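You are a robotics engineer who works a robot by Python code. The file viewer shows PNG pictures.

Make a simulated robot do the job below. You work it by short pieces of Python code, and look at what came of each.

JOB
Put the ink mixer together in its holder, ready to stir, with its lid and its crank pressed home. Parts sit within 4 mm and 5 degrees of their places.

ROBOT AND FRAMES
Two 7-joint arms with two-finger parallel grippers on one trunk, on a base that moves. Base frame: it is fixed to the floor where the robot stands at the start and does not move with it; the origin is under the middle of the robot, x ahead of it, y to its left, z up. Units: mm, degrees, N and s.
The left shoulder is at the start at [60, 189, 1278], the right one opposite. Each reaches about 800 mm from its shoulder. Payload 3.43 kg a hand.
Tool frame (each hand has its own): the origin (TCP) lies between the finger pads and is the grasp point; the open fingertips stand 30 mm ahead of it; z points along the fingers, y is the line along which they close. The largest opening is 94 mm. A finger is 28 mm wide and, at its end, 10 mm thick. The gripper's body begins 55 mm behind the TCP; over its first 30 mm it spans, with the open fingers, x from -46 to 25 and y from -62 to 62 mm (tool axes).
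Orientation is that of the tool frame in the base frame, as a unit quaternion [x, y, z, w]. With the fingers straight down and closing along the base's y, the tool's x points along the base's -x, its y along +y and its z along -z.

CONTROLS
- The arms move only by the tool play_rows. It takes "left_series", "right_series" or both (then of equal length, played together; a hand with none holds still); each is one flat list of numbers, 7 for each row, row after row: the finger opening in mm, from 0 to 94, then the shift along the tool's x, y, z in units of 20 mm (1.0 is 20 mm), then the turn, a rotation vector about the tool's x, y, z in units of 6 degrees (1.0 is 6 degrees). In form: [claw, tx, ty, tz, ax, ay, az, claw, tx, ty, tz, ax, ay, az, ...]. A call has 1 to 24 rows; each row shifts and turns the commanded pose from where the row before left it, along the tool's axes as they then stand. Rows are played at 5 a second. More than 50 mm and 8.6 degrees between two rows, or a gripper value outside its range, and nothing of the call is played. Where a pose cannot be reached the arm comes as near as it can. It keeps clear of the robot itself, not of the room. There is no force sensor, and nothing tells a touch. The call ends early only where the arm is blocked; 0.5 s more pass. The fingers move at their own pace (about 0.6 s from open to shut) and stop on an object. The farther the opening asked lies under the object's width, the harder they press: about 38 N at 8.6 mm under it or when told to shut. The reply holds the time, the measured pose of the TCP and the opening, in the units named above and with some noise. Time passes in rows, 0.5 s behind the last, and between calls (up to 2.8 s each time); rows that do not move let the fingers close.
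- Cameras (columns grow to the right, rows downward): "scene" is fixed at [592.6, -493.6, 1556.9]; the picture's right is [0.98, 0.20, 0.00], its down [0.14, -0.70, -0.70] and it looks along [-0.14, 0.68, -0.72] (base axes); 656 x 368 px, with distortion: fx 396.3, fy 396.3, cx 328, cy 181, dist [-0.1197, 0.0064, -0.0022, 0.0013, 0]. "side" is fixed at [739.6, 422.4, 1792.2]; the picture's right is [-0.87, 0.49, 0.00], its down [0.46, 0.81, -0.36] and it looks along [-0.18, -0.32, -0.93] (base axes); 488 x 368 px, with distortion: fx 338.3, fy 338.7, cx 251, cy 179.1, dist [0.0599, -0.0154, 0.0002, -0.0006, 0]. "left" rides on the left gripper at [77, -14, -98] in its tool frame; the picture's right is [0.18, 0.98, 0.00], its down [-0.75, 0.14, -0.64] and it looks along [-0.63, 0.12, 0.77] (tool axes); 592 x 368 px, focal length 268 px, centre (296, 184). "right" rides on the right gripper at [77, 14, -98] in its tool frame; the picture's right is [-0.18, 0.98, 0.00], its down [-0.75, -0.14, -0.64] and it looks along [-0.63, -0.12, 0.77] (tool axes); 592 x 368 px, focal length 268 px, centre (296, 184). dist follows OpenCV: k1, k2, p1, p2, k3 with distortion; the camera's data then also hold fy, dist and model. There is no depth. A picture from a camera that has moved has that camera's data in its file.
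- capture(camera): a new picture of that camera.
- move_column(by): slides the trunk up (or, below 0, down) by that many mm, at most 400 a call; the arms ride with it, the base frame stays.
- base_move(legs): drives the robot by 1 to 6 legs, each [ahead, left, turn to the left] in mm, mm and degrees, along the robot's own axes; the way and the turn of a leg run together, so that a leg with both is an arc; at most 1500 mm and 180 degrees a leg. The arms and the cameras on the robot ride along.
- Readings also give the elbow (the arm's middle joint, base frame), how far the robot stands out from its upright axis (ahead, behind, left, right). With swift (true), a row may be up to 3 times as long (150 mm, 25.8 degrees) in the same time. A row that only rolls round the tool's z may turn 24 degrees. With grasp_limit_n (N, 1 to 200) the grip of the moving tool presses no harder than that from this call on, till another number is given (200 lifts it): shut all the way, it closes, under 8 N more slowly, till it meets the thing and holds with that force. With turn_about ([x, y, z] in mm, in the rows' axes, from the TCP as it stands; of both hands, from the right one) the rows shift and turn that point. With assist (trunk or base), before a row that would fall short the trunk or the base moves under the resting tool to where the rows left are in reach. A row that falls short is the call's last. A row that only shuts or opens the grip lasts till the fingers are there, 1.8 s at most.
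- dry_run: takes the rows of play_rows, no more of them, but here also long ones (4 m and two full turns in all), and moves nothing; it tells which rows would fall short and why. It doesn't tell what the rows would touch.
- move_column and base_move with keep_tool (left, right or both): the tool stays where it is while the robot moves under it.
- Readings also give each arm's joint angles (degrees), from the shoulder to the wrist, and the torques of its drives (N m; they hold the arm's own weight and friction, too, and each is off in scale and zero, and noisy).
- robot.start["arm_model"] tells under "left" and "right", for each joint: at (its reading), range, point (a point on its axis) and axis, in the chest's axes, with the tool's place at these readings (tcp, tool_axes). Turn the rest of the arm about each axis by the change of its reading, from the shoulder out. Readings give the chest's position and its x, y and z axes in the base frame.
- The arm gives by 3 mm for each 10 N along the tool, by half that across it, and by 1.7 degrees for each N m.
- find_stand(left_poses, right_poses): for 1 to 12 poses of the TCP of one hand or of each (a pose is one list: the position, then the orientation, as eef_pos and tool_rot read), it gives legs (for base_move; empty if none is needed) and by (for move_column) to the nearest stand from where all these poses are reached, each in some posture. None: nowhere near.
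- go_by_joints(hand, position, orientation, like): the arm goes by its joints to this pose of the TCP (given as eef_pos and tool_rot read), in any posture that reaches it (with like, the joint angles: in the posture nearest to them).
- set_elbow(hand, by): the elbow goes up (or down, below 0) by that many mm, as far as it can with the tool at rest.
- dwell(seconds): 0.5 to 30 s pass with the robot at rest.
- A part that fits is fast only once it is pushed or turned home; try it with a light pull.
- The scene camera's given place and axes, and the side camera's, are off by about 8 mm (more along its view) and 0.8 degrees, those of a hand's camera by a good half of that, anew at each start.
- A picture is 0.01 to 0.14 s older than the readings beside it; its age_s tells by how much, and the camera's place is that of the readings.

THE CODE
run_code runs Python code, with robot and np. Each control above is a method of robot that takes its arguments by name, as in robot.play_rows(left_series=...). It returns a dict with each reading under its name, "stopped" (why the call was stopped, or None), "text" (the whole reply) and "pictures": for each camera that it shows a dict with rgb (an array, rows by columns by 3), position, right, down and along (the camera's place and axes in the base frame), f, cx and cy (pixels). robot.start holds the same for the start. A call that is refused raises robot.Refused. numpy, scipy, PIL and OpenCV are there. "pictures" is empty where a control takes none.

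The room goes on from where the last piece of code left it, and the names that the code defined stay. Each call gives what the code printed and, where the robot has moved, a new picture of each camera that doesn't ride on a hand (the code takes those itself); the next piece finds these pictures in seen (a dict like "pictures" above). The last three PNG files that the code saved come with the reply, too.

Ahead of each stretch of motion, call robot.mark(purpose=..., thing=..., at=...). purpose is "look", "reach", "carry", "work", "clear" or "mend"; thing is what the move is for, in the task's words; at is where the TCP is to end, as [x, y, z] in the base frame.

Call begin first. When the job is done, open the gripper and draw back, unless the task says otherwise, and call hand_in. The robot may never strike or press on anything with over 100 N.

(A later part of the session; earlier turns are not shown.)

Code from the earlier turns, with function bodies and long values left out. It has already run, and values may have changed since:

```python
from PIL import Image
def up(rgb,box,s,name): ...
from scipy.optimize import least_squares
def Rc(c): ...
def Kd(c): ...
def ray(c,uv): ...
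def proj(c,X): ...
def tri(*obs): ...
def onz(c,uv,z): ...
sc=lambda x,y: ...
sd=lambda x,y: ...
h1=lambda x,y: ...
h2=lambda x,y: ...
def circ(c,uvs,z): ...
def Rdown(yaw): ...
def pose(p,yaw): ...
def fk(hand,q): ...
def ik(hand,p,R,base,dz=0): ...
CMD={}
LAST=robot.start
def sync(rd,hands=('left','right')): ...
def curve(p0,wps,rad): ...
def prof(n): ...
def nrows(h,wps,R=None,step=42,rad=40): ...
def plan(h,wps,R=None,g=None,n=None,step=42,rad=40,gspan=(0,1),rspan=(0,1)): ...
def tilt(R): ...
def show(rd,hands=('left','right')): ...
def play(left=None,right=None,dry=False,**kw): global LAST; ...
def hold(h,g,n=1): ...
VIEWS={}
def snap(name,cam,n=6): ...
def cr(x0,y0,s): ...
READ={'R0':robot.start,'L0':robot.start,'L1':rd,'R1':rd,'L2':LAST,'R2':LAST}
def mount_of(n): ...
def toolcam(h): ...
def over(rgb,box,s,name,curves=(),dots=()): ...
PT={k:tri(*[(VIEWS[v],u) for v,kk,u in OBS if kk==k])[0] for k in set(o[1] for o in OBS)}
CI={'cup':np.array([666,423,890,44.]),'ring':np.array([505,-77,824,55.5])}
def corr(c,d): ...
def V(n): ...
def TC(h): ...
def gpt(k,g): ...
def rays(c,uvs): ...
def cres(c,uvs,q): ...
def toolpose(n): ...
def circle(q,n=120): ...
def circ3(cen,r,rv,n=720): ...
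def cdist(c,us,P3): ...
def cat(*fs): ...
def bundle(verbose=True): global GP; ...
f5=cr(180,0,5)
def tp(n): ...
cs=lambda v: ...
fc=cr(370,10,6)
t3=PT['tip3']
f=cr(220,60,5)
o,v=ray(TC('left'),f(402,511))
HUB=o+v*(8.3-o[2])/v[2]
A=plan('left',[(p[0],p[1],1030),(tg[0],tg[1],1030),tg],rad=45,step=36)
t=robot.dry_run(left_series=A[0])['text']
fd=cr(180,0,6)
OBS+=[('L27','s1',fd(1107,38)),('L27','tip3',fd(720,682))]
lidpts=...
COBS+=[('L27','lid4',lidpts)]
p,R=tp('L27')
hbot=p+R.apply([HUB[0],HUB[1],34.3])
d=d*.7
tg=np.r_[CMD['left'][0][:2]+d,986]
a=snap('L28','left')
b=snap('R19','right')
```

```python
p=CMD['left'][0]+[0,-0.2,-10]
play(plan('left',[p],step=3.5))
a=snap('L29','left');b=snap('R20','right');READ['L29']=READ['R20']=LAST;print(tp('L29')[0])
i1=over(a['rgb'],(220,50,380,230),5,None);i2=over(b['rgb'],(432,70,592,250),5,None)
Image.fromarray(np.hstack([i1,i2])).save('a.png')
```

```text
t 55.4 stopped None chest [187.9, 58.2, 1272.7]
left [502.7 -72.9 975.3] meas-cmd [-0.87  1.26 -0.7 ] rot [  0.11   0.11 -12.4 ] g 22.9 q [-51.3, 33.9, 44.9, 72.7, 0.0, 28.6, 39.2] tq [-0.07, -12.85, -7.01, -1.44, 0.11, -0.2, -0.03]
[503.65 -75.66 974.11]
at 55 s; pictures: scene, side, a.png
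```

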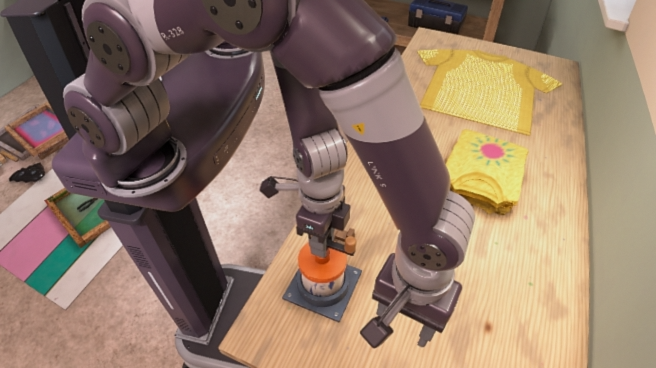

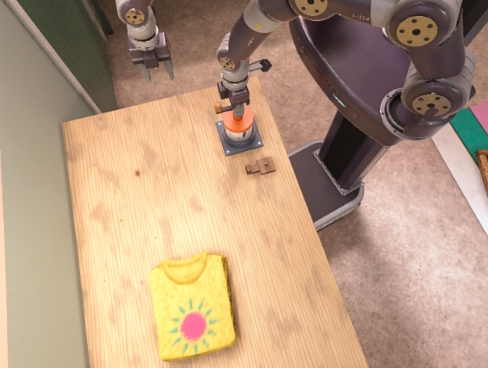

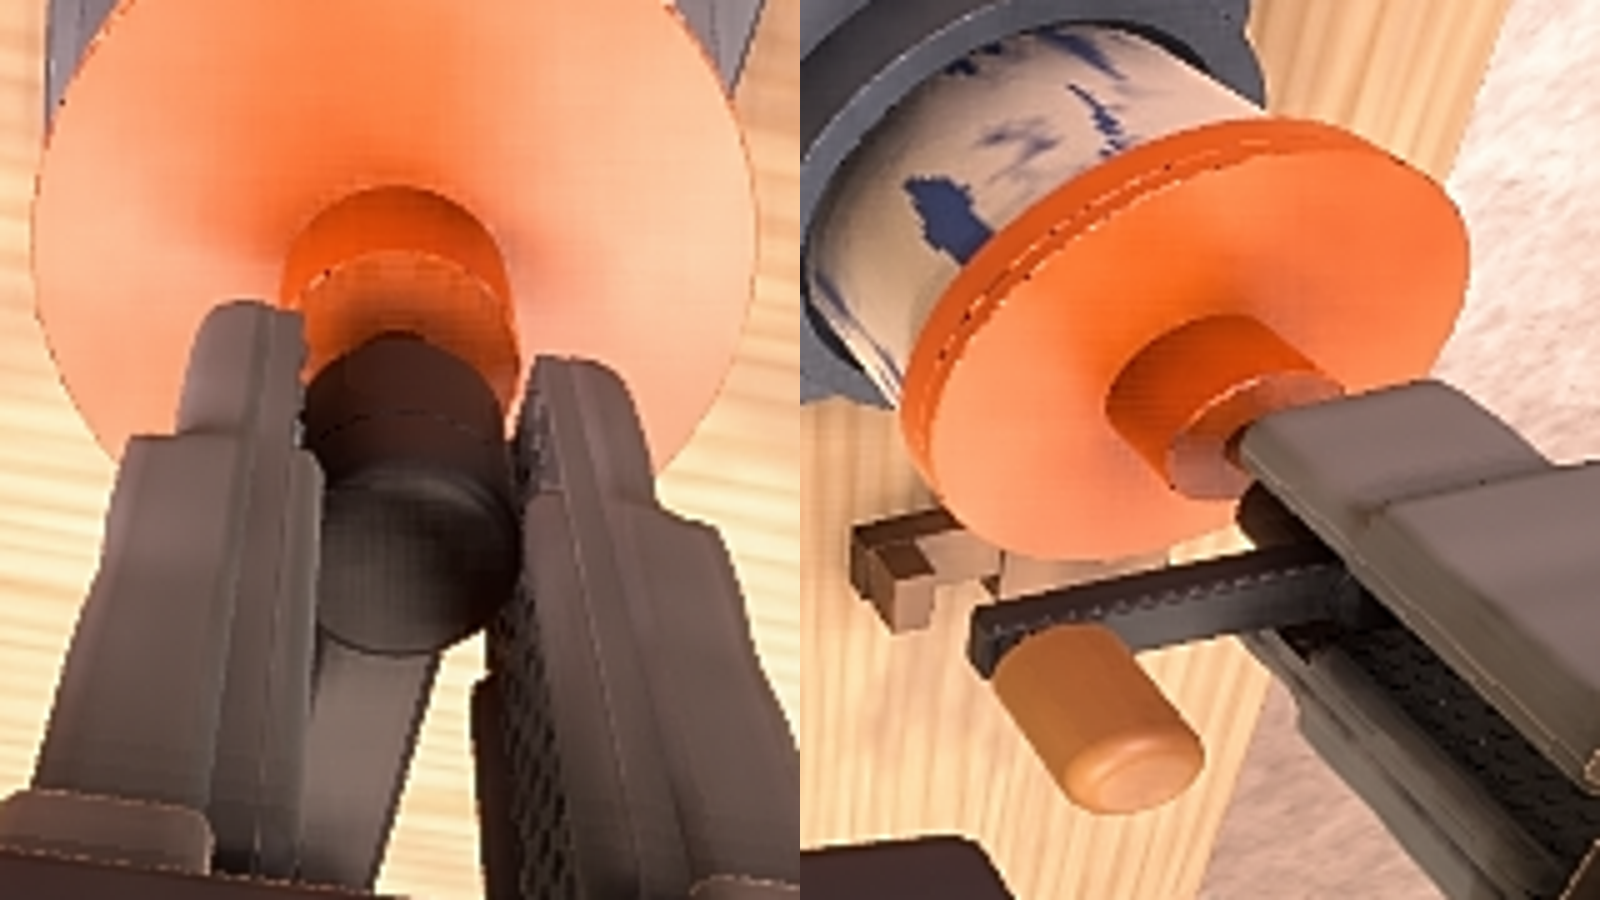

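```python
p=CMD['left'][0].copy();p[2]=962
robot.mark(purpose='work',thing='press the crank home',at=[float(p[0]),float(p[1]),965])
play(plan('left',[p],step=3.5))
a=snap('L30','left');b=snap('R21','right');READ['L30']=READ['R21']=LAST;print(tp('L30')[0])
i1=over(a['rgb'],(220,50,380,230),5,None);i2=over(b['rgb'],(432,70,592,250),5,None)
Image.fromarray(np.hstack([i1,i2])).save('a.png')
```

```text
t 56.8 stopped None chest [186.1, 60.0, 1273.4]
left [503.1 -73.6 966.8] meas-cmd [-0.47  0.56  4.8 ] rot [  0.    0.  -12.4] g 22.9 q [-51.2, 35.4, 45.0, 71.8, 0.0, 27.8, 39.0] tq [0.07, -6.73, -4.0, 0.1, 0.03, -0.34, 0.05]
[502.77 -74.68 967.45]
at 57 s; pictures: scene, side, a.png
```

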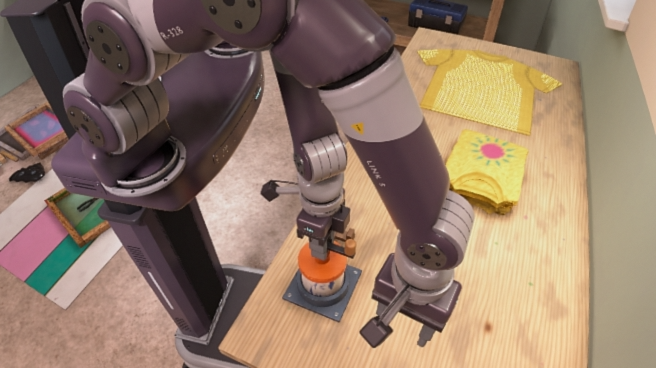

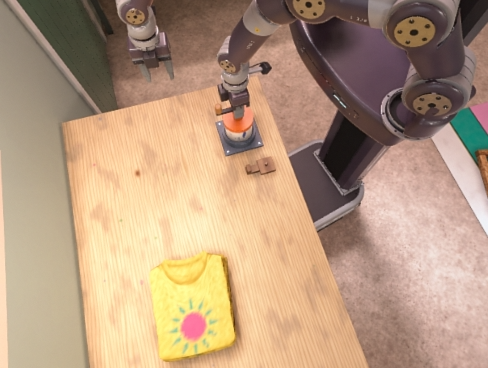

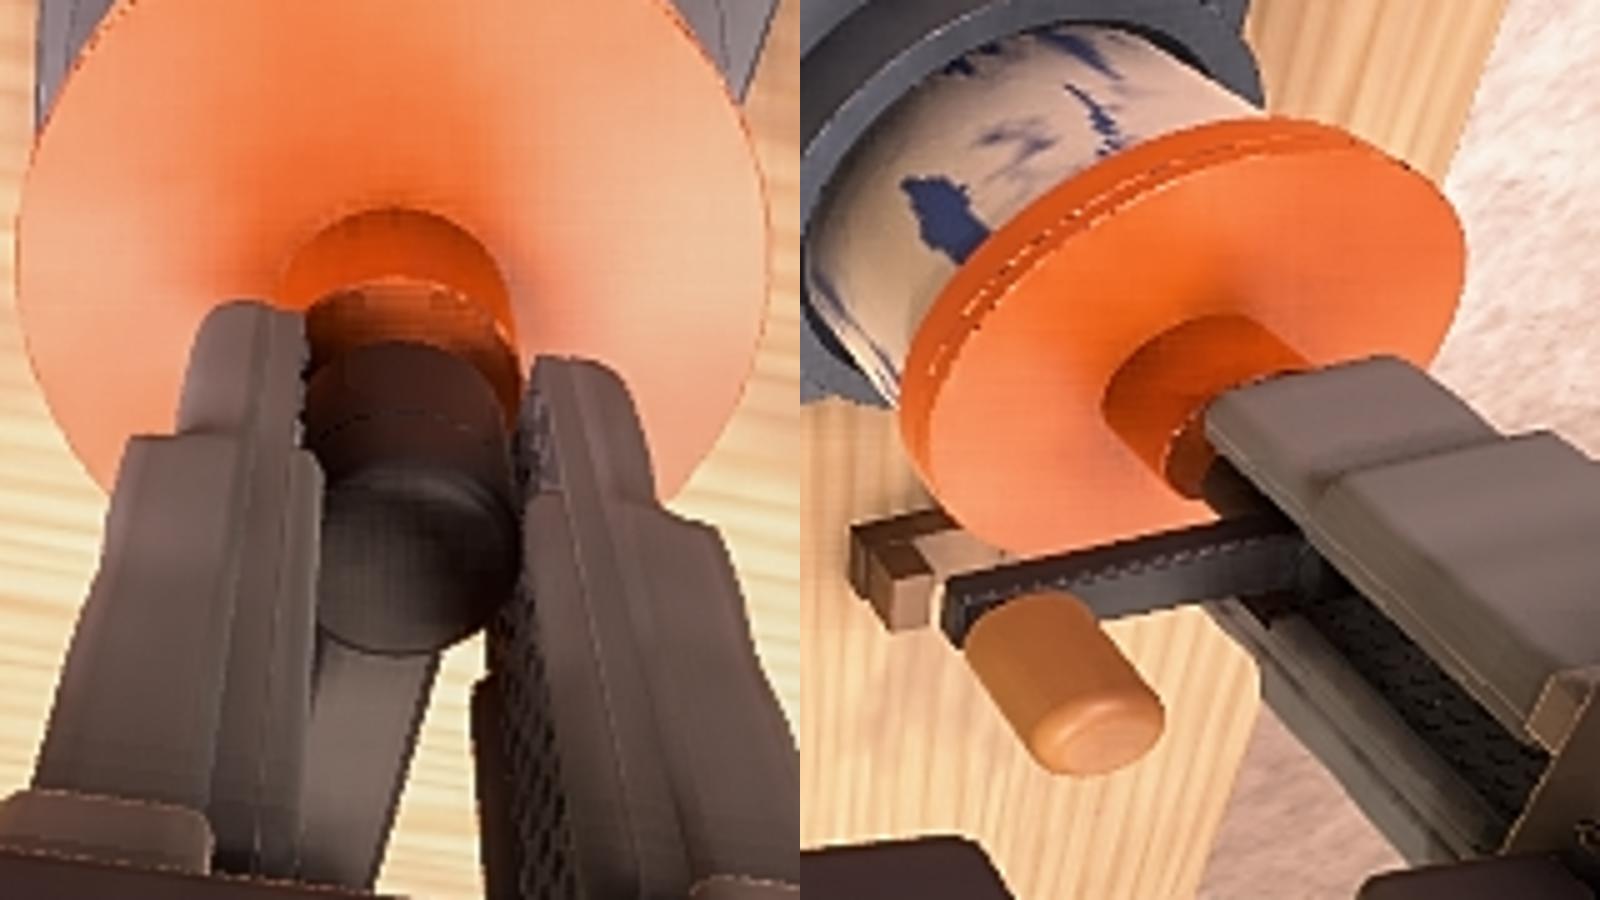

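```python
p=CMD['left'][0].copy();p[2]=954
A=cat('left',lambda:plan('left',[p],n=3),lambda:hold('left',8,1))
play(A)
a=snap('L31','left');b=snap('R22','right');READ['L31']=READ['R22']=LAST;print(tp('L31')[0])
i1=over(a['rgb'],(220,50,380,230),5,None);i2=over(b['rgb'],(432,70,592,250),5,None)
Image.fromarray(np.hstack([i1,i2])).save('a.png')
```

```text
t 57.8 stopped None chest [186.4, 60.5, 1272.8]
left [503.8 -74.  963.7] meas-cmd [0.23 0.16 9.7 ] rot [  0.    -0.23 -12.29] g 23.0 q [-51.2, 36.1, 44.9, 71.2, -0.1, 27.7, 39.2] tq [-0.4, -3.66, -1.81, 0.66, 0.16, -1.01, 0.01]
[503.45 -74.94 963.58]
at 58 s; pictures: scene, side, a.png
```

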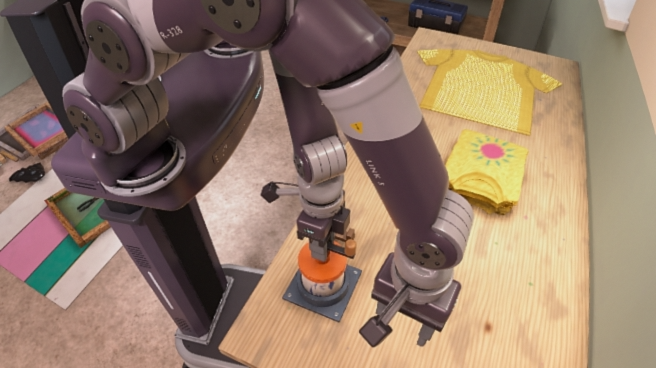

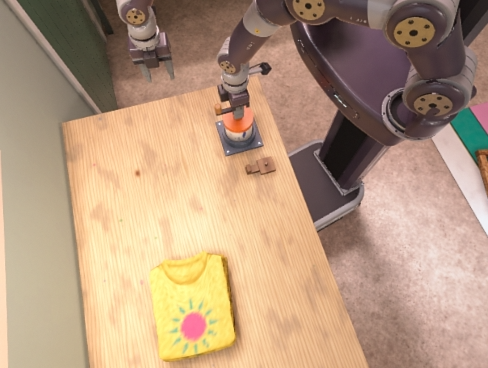

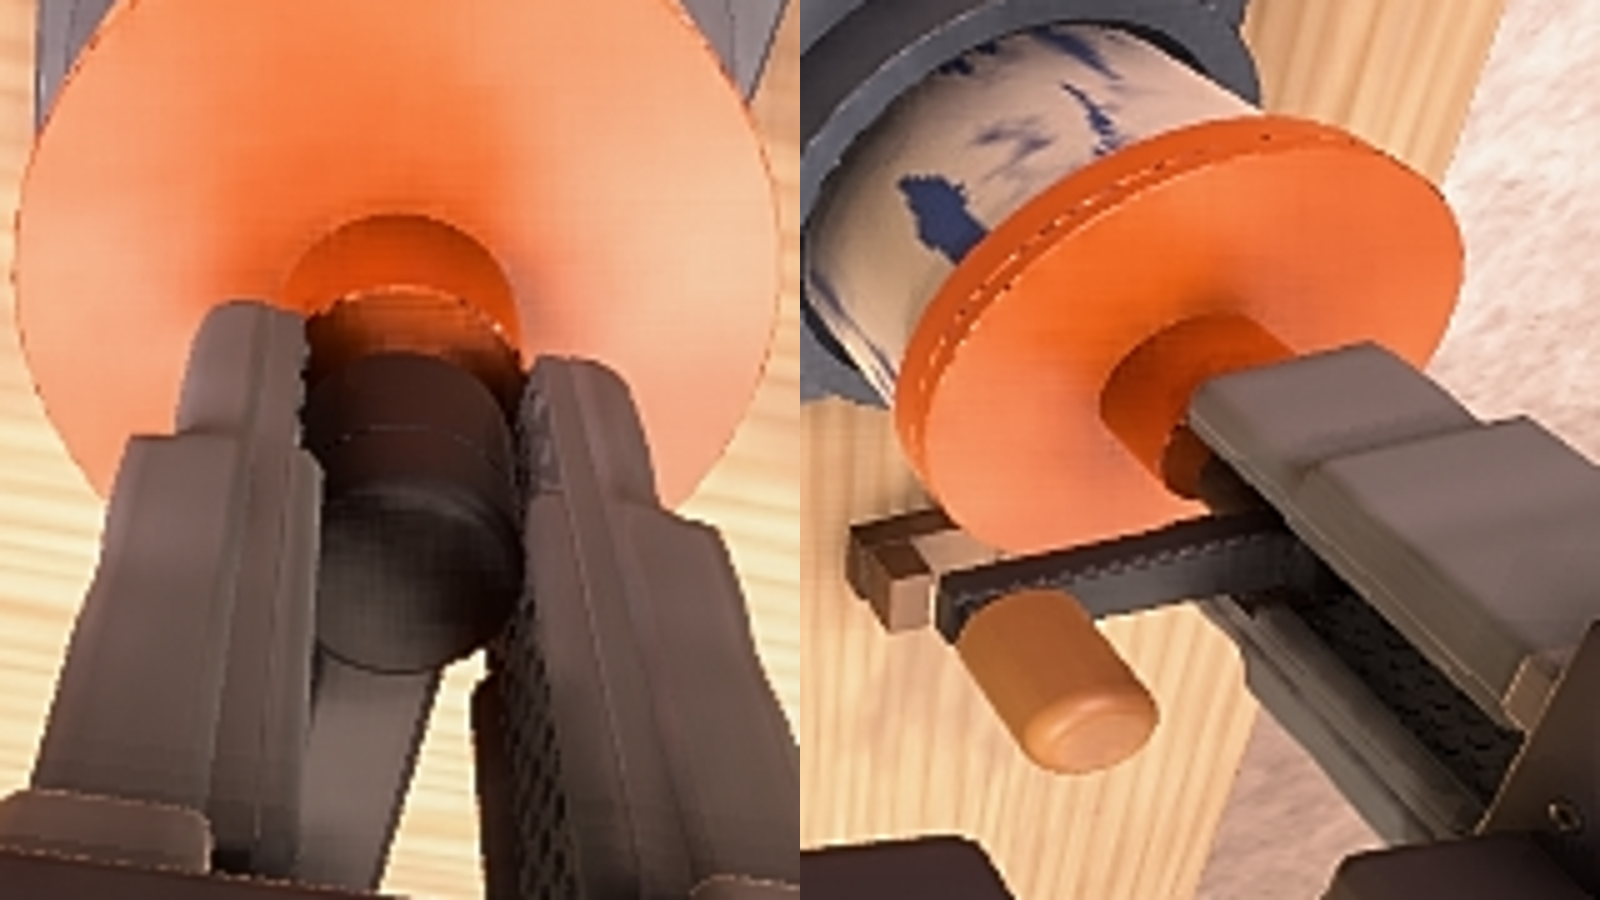

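```python
c=V('L8');u=f5(568,497);o,v=ray(c,u)
s_=least_squares(lambda s:np.linalg.norm((o+v*s[0])[:2]-(PT['shafttop'][:2]+[-4.3,-2.5])),[170]);print('vane top on table',o+v*s_.x[0])
p=CMD['left'][0].copy();p[2]=996
robot.mark(purpose='work',thing='check the crank with a light pull',at=[float(p[0]),float(p[1]),996])
play(plan('left',[p],step=8))
a=snap('L32','left');b=snap('R23','right');READ['L32']=READ['R23']=LAST;print(tp('L32')[0])
i1=over(a['rgb'],(220,50,380,230),5,None,dots=proj(V('L32'),[PT['tip3']]));i2=over(b['rgb'],(432,70,592,250),5,None,dots=proj(V('R23'),[PT['tip3']]))
Image.fromarray(np.hstack([i1,i2])).save('a.png')
```

```text
vane top on table [579.07 301.81 853.71]
t 59.7 stopped None chest [187.8, 57.6, 1274.5]
left [502.2 -71.9 994.8] meas-cmd [-1.37  2.26 -1.2 ] rot [  0.     0.11 -12.29] g 23.1 q [-51.2, 30.8, 44.2, 74.8, 0.0, 30.3, 39.1] tq [-0.1, -12.12, -7.2, -1.8, 0.14, -0.01, 0.04]
[502.57 -73.27 995.47]
at 60 s; pictures: scene, side, a.png
```

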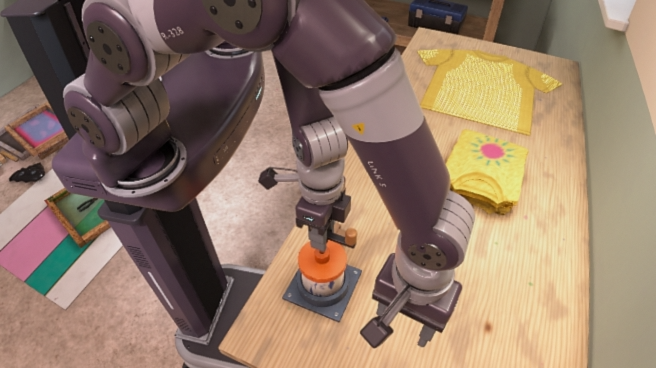

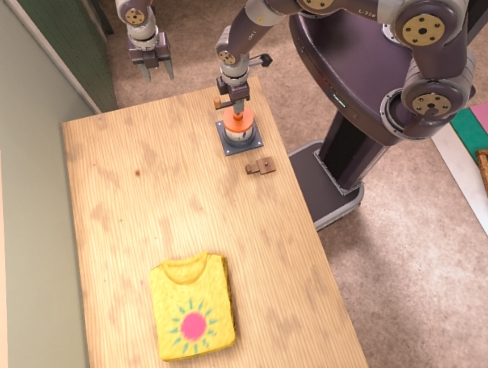

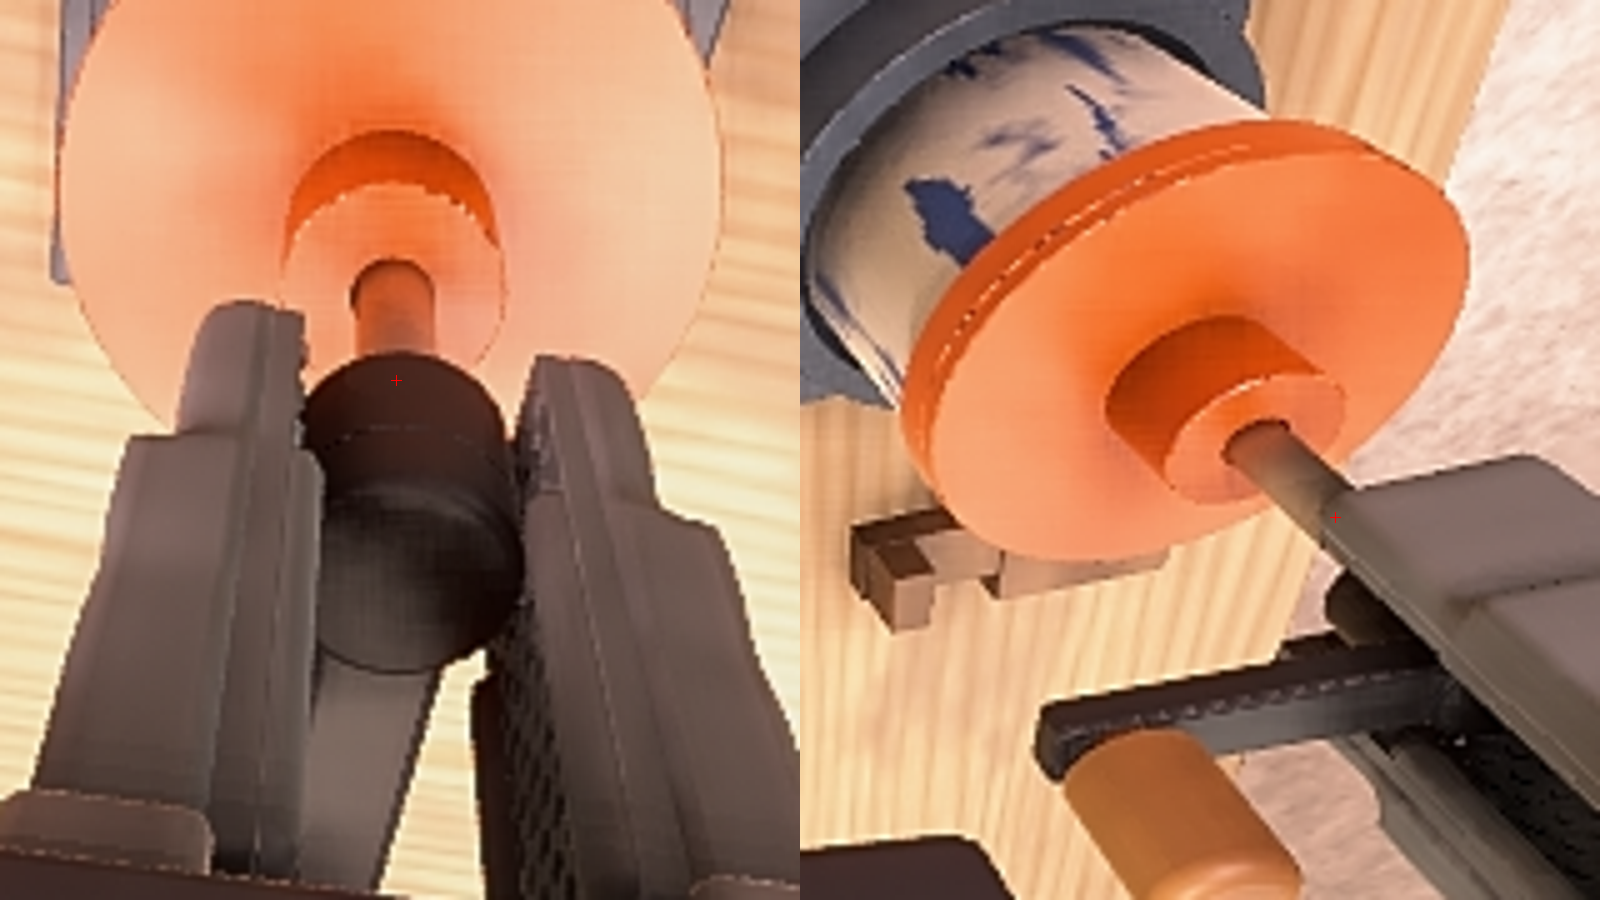

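```python
box=(510,145,560,195)
Image.fromarray(np.hstack([over(VIEWS[n]['rgb'],box,14,None) for n in('R17','R23')])).save('a.png')
over(VIEWS['L32']['rgb'],(275,90,325,140),14,'b.png',curves=[proj(V('L32'),circle([*PT['tip3'],3],30))]);
```

```text
at 60 s; pictures: a.png, b.png
```

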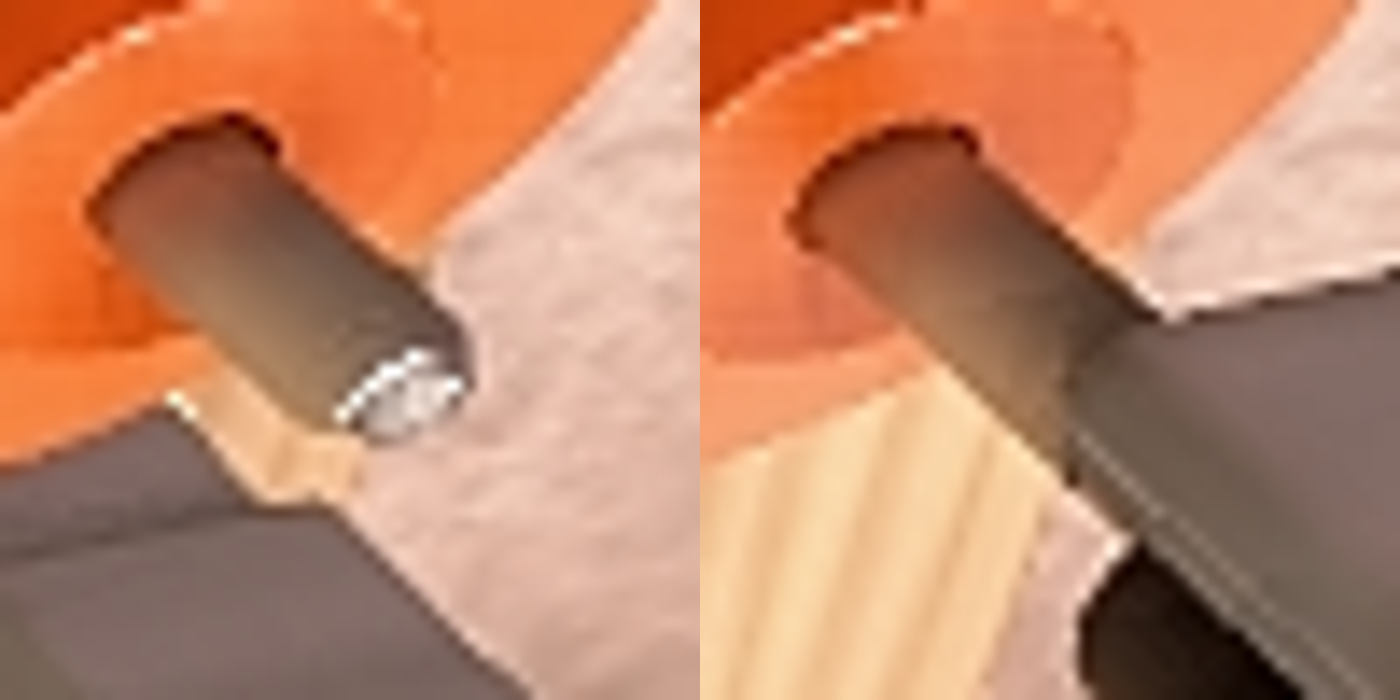

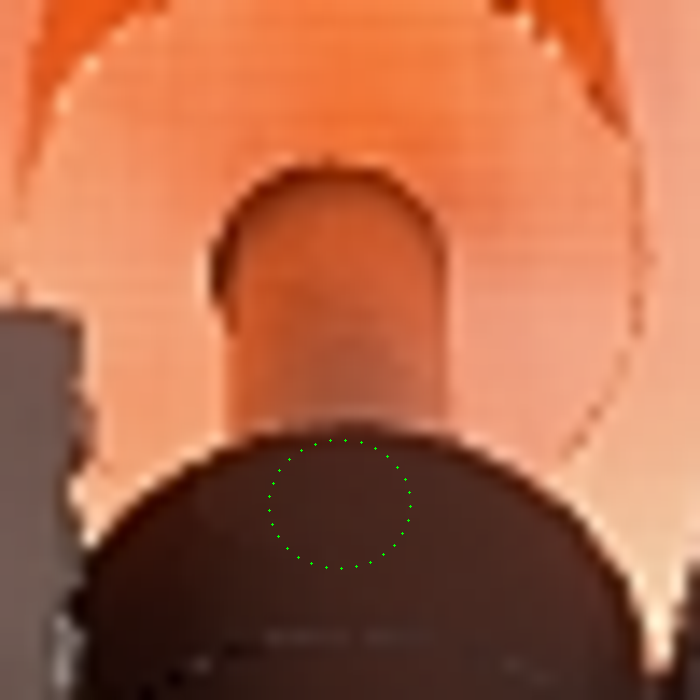

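```python
p=CMD['left'][0].copy();p[2]=962;p[1]-=.3
play(plan('left',[p],step=7))
a=snap('L33','left');b=snap('R24','right');READ['L33']=READ['R24']=LAST;print(tp('L33')[0])
i1=over(a['rgb'],(220,50,380,230),5,None);i2=over(b['rgb'],(432,70,592,250),5,None)
Image.fromarray(np.hstack([i1,i2])).save('a.png')
```

```text
t 61.4 stopped None chest [187.5, 59.9, 1273.3]
left [503.5 -73.3 963.5] meas-cmd [-0.07  1.16  1.5 ] rot [  0.     0.11 -12.29] g 23.1 q [-51.3, 35.7, 44.9, 72.0, -0.1, 27.4, 39.3] tq [-0.38, -10.77, -6.41, -1.45, 0.09, -0.37, -0.02]
[502.77 -74.11 964.11]
at 61 s; pictures: scene, side, a.png
```

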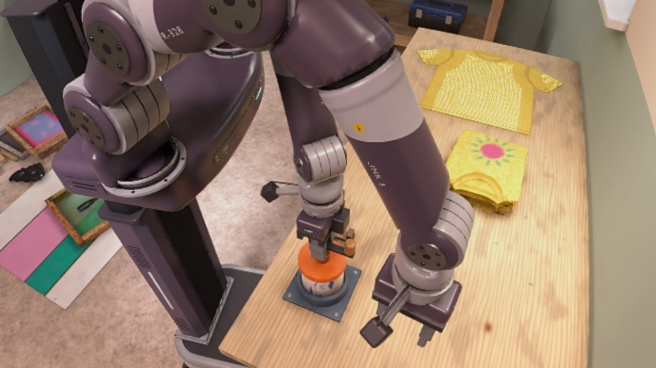

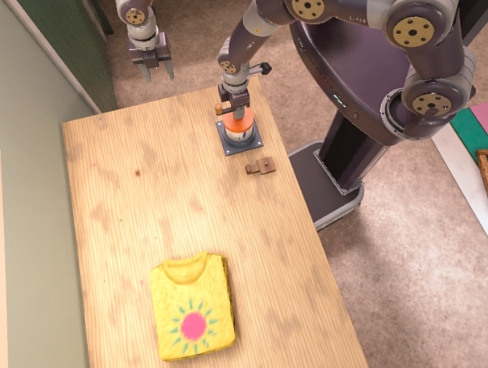

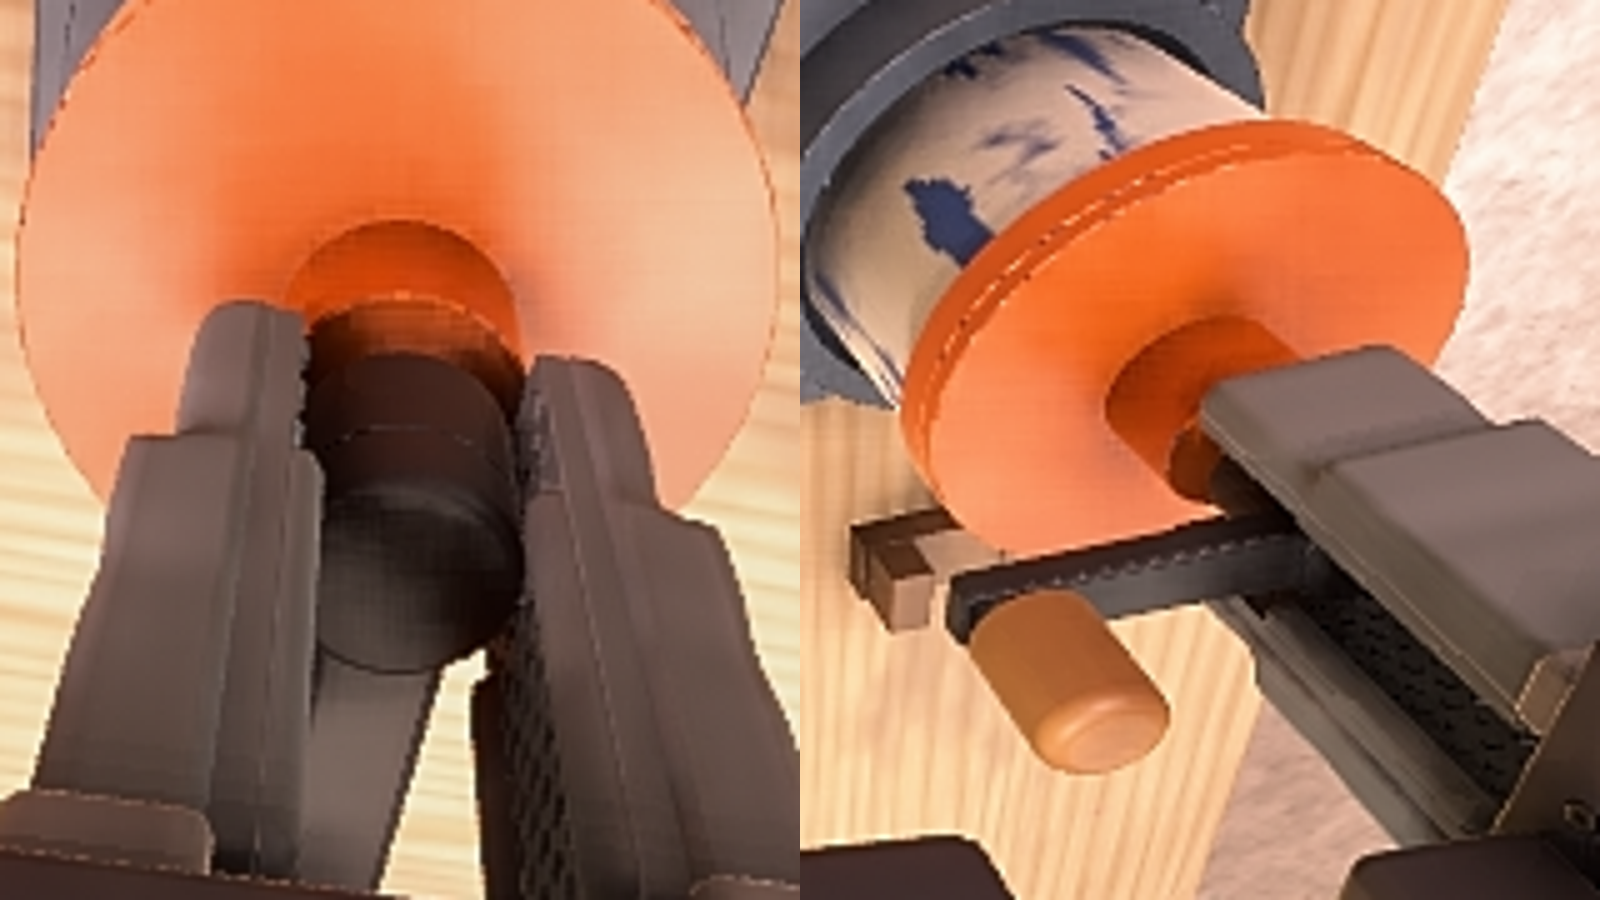

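```python
robot.mark(purpose='clear',thing='crank of the ink mixer',at=[455,120,1080])
p=CMD['left'][0]
A=cat('left',lambda:hold('left',56,1),lambda:plan('left',[(p[0],p[1],1060),(455,120,1080)],rad=30))
play(A)
a=snap('L34','left');b=snap('R25','right');READ['L34']=READ['R25']=LAST
over(a['rgb'],(20,0,290,200),6,'a.png');over(b['rgb'],(370,10,592,250),6,'b.png');
c=snap('SC2','scene');over(c['rgb'],(270,205,385,330),8,'c.png');
```

```text
t 64.1 stopped None chest [186.4, 59.3, 1278.6]
left [ 455.8  121.6 1078.4] meas-cmd [ 0.8  1.6 -1.6] rot [ -0.11   0.   -12.29] g 55.7 q [-31.2, -6.0, 50.1, 116.2, 0.1, 19.5, 19.0] tq [-0.27, -5.59, -5.56, -1.04, 0.05, -0.01, 0.01]
at 64 s; pictures: scene, side, a.png, b.png, c.png
```

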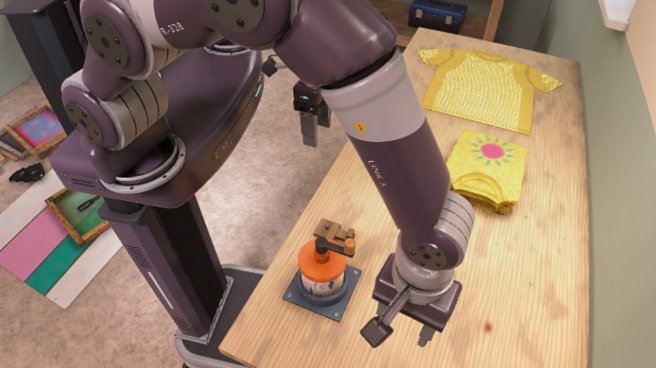

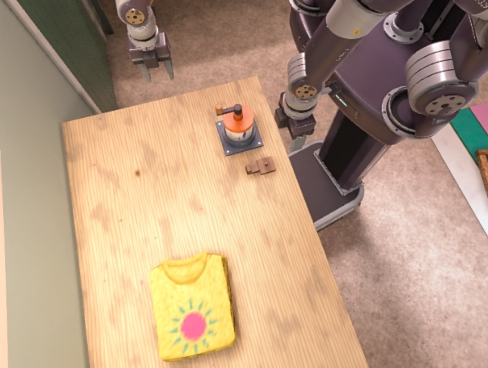

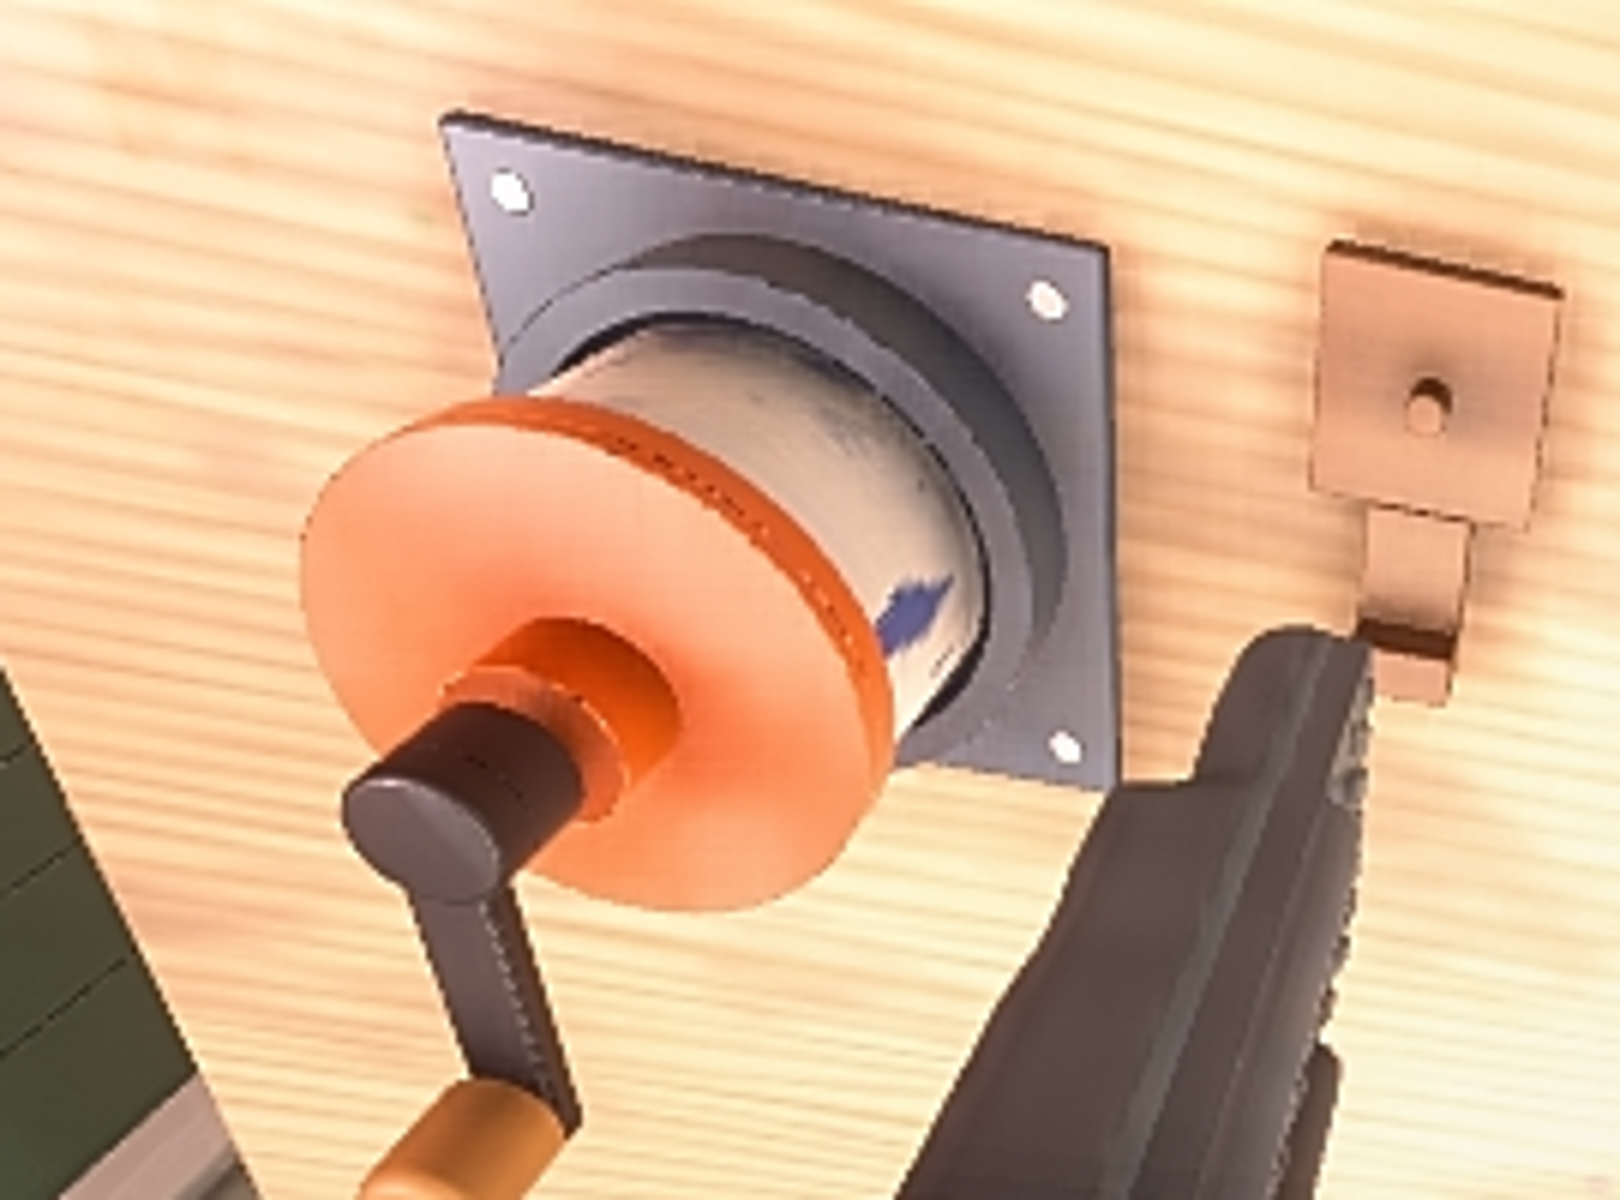

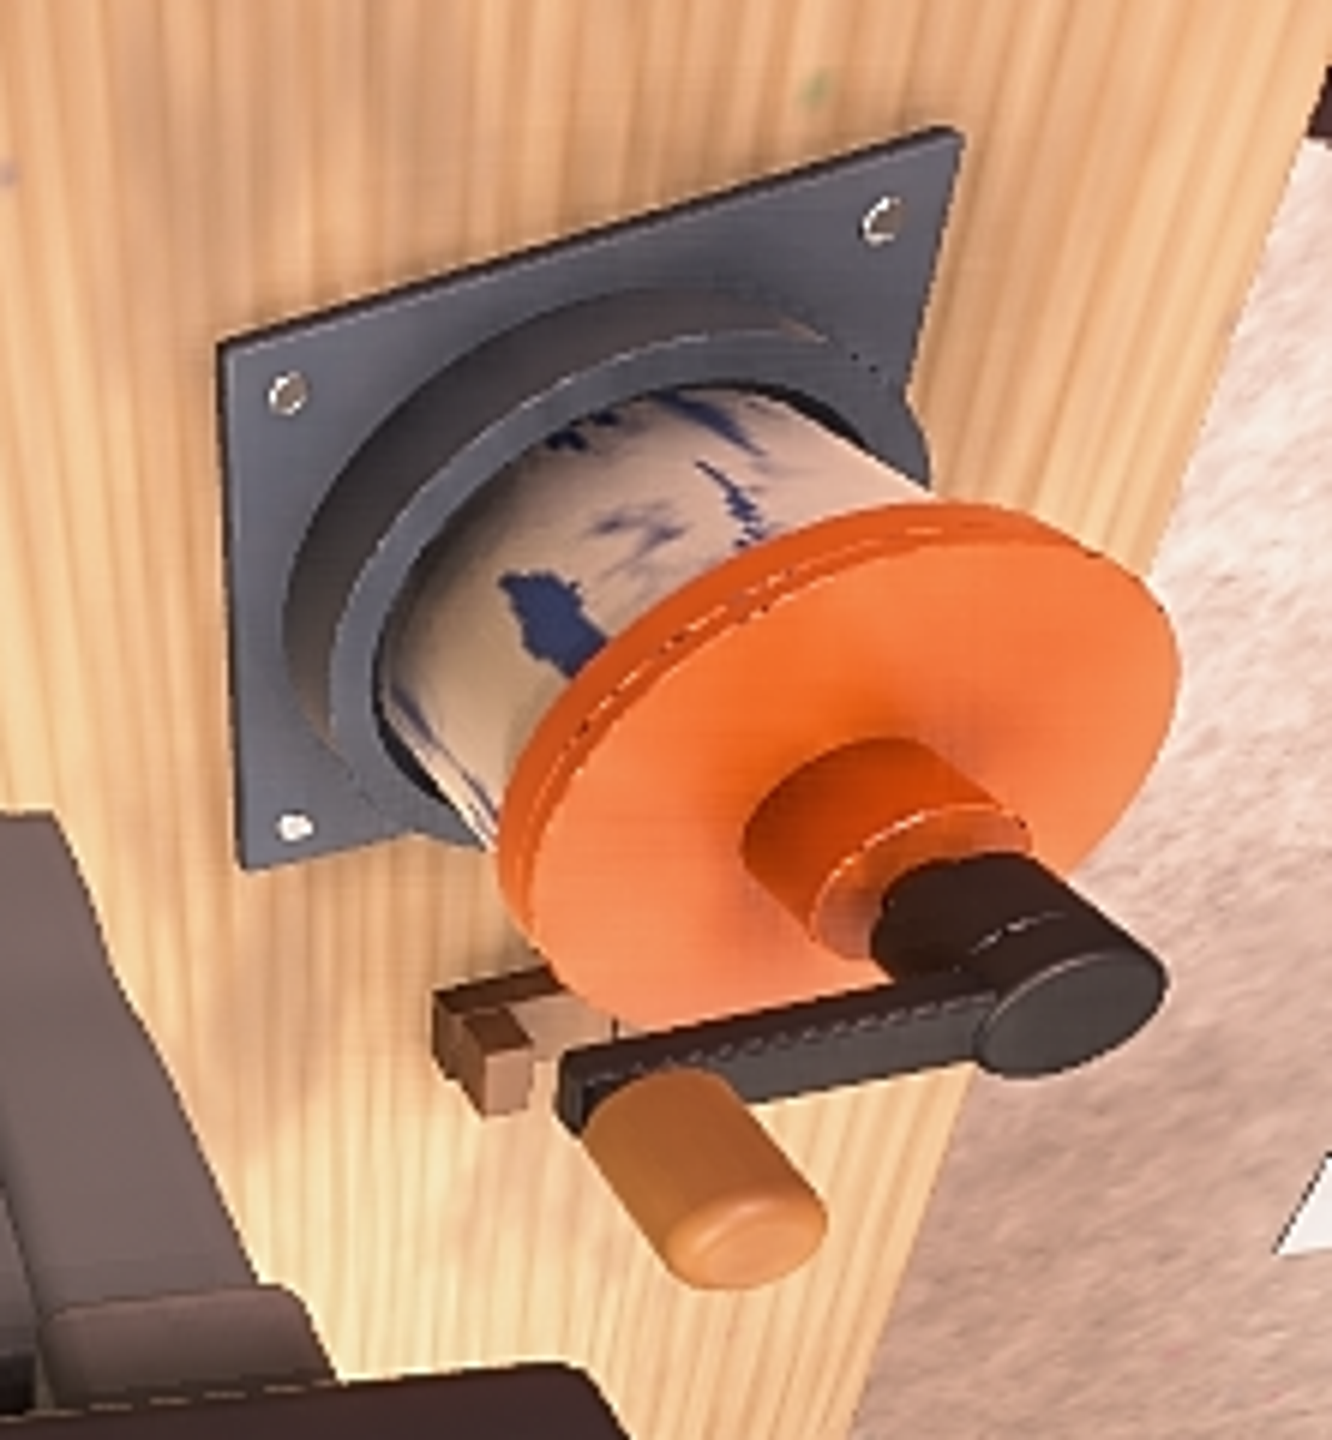

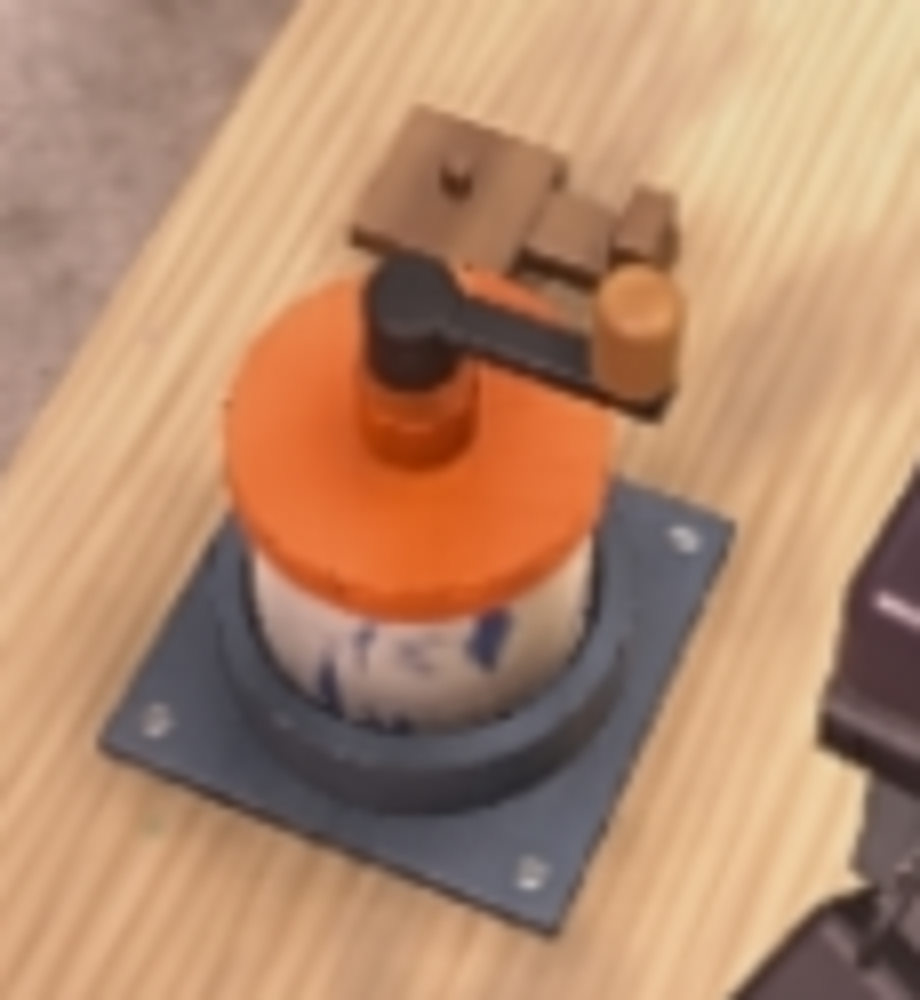

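```python
fe=cr(20,0,6)
OBS+=[('L34','s4',fe(510,191)),('L34','s1',fe(1047,300)),('L34','s2',fe(1065,746)),('R25','s3',fc(288,393)),('R25','s4',fc(883,220)),('R25','s2',fc(295,826)),('L34','hubF',fe(419,841)),('R25','hubF',fc(1073,1015))]
bundle(False)
uL=[fe(*u) for u in [(300,570),(330,480),(480,424),(640,468),(780,575),(860,700),(860,820),(790,895),(720,912),(580,885),(380,755),(320,650)]]
uR=[fc(*u) for u in [(980,540),(850,570),(700,652),(584,768),(532,900),(564,985),(640,1026),(1090,862),(1155,770),(1181,680),(1152,592)]]
s=least_squares(lambda x:np.r_[cdist(V('L34'),uL,circ3(x[:3],46.9,x[3:])),cdist(V('R25'),uR,circ3(x[:3],46.9,x[3:]))],[503,-73,905,0,0])
print('lid centre, tilt',s.x,'rms px',np.std(s.fun));print('hub top',PT['hubF'],'holder ring',CI['ring'],'cup rim',CI['cup2'],'tip',PT['tip3'])
```

```text
lid centre, tilt [503.09 -72.62 906.13   0.64   0.26] rms px 0.2948914721154177
hub top [502.41 -73.39 958.74] holder ring [503.1  -72.47 834.49  54.82] cup rim [503.1  -73.5  900.53  42.98] tip [503.5  -73.24 948.96]
at 64 s; pictures: none, as the robot has not moved
```

Request:
hand_in()

```text
Handed in.
```

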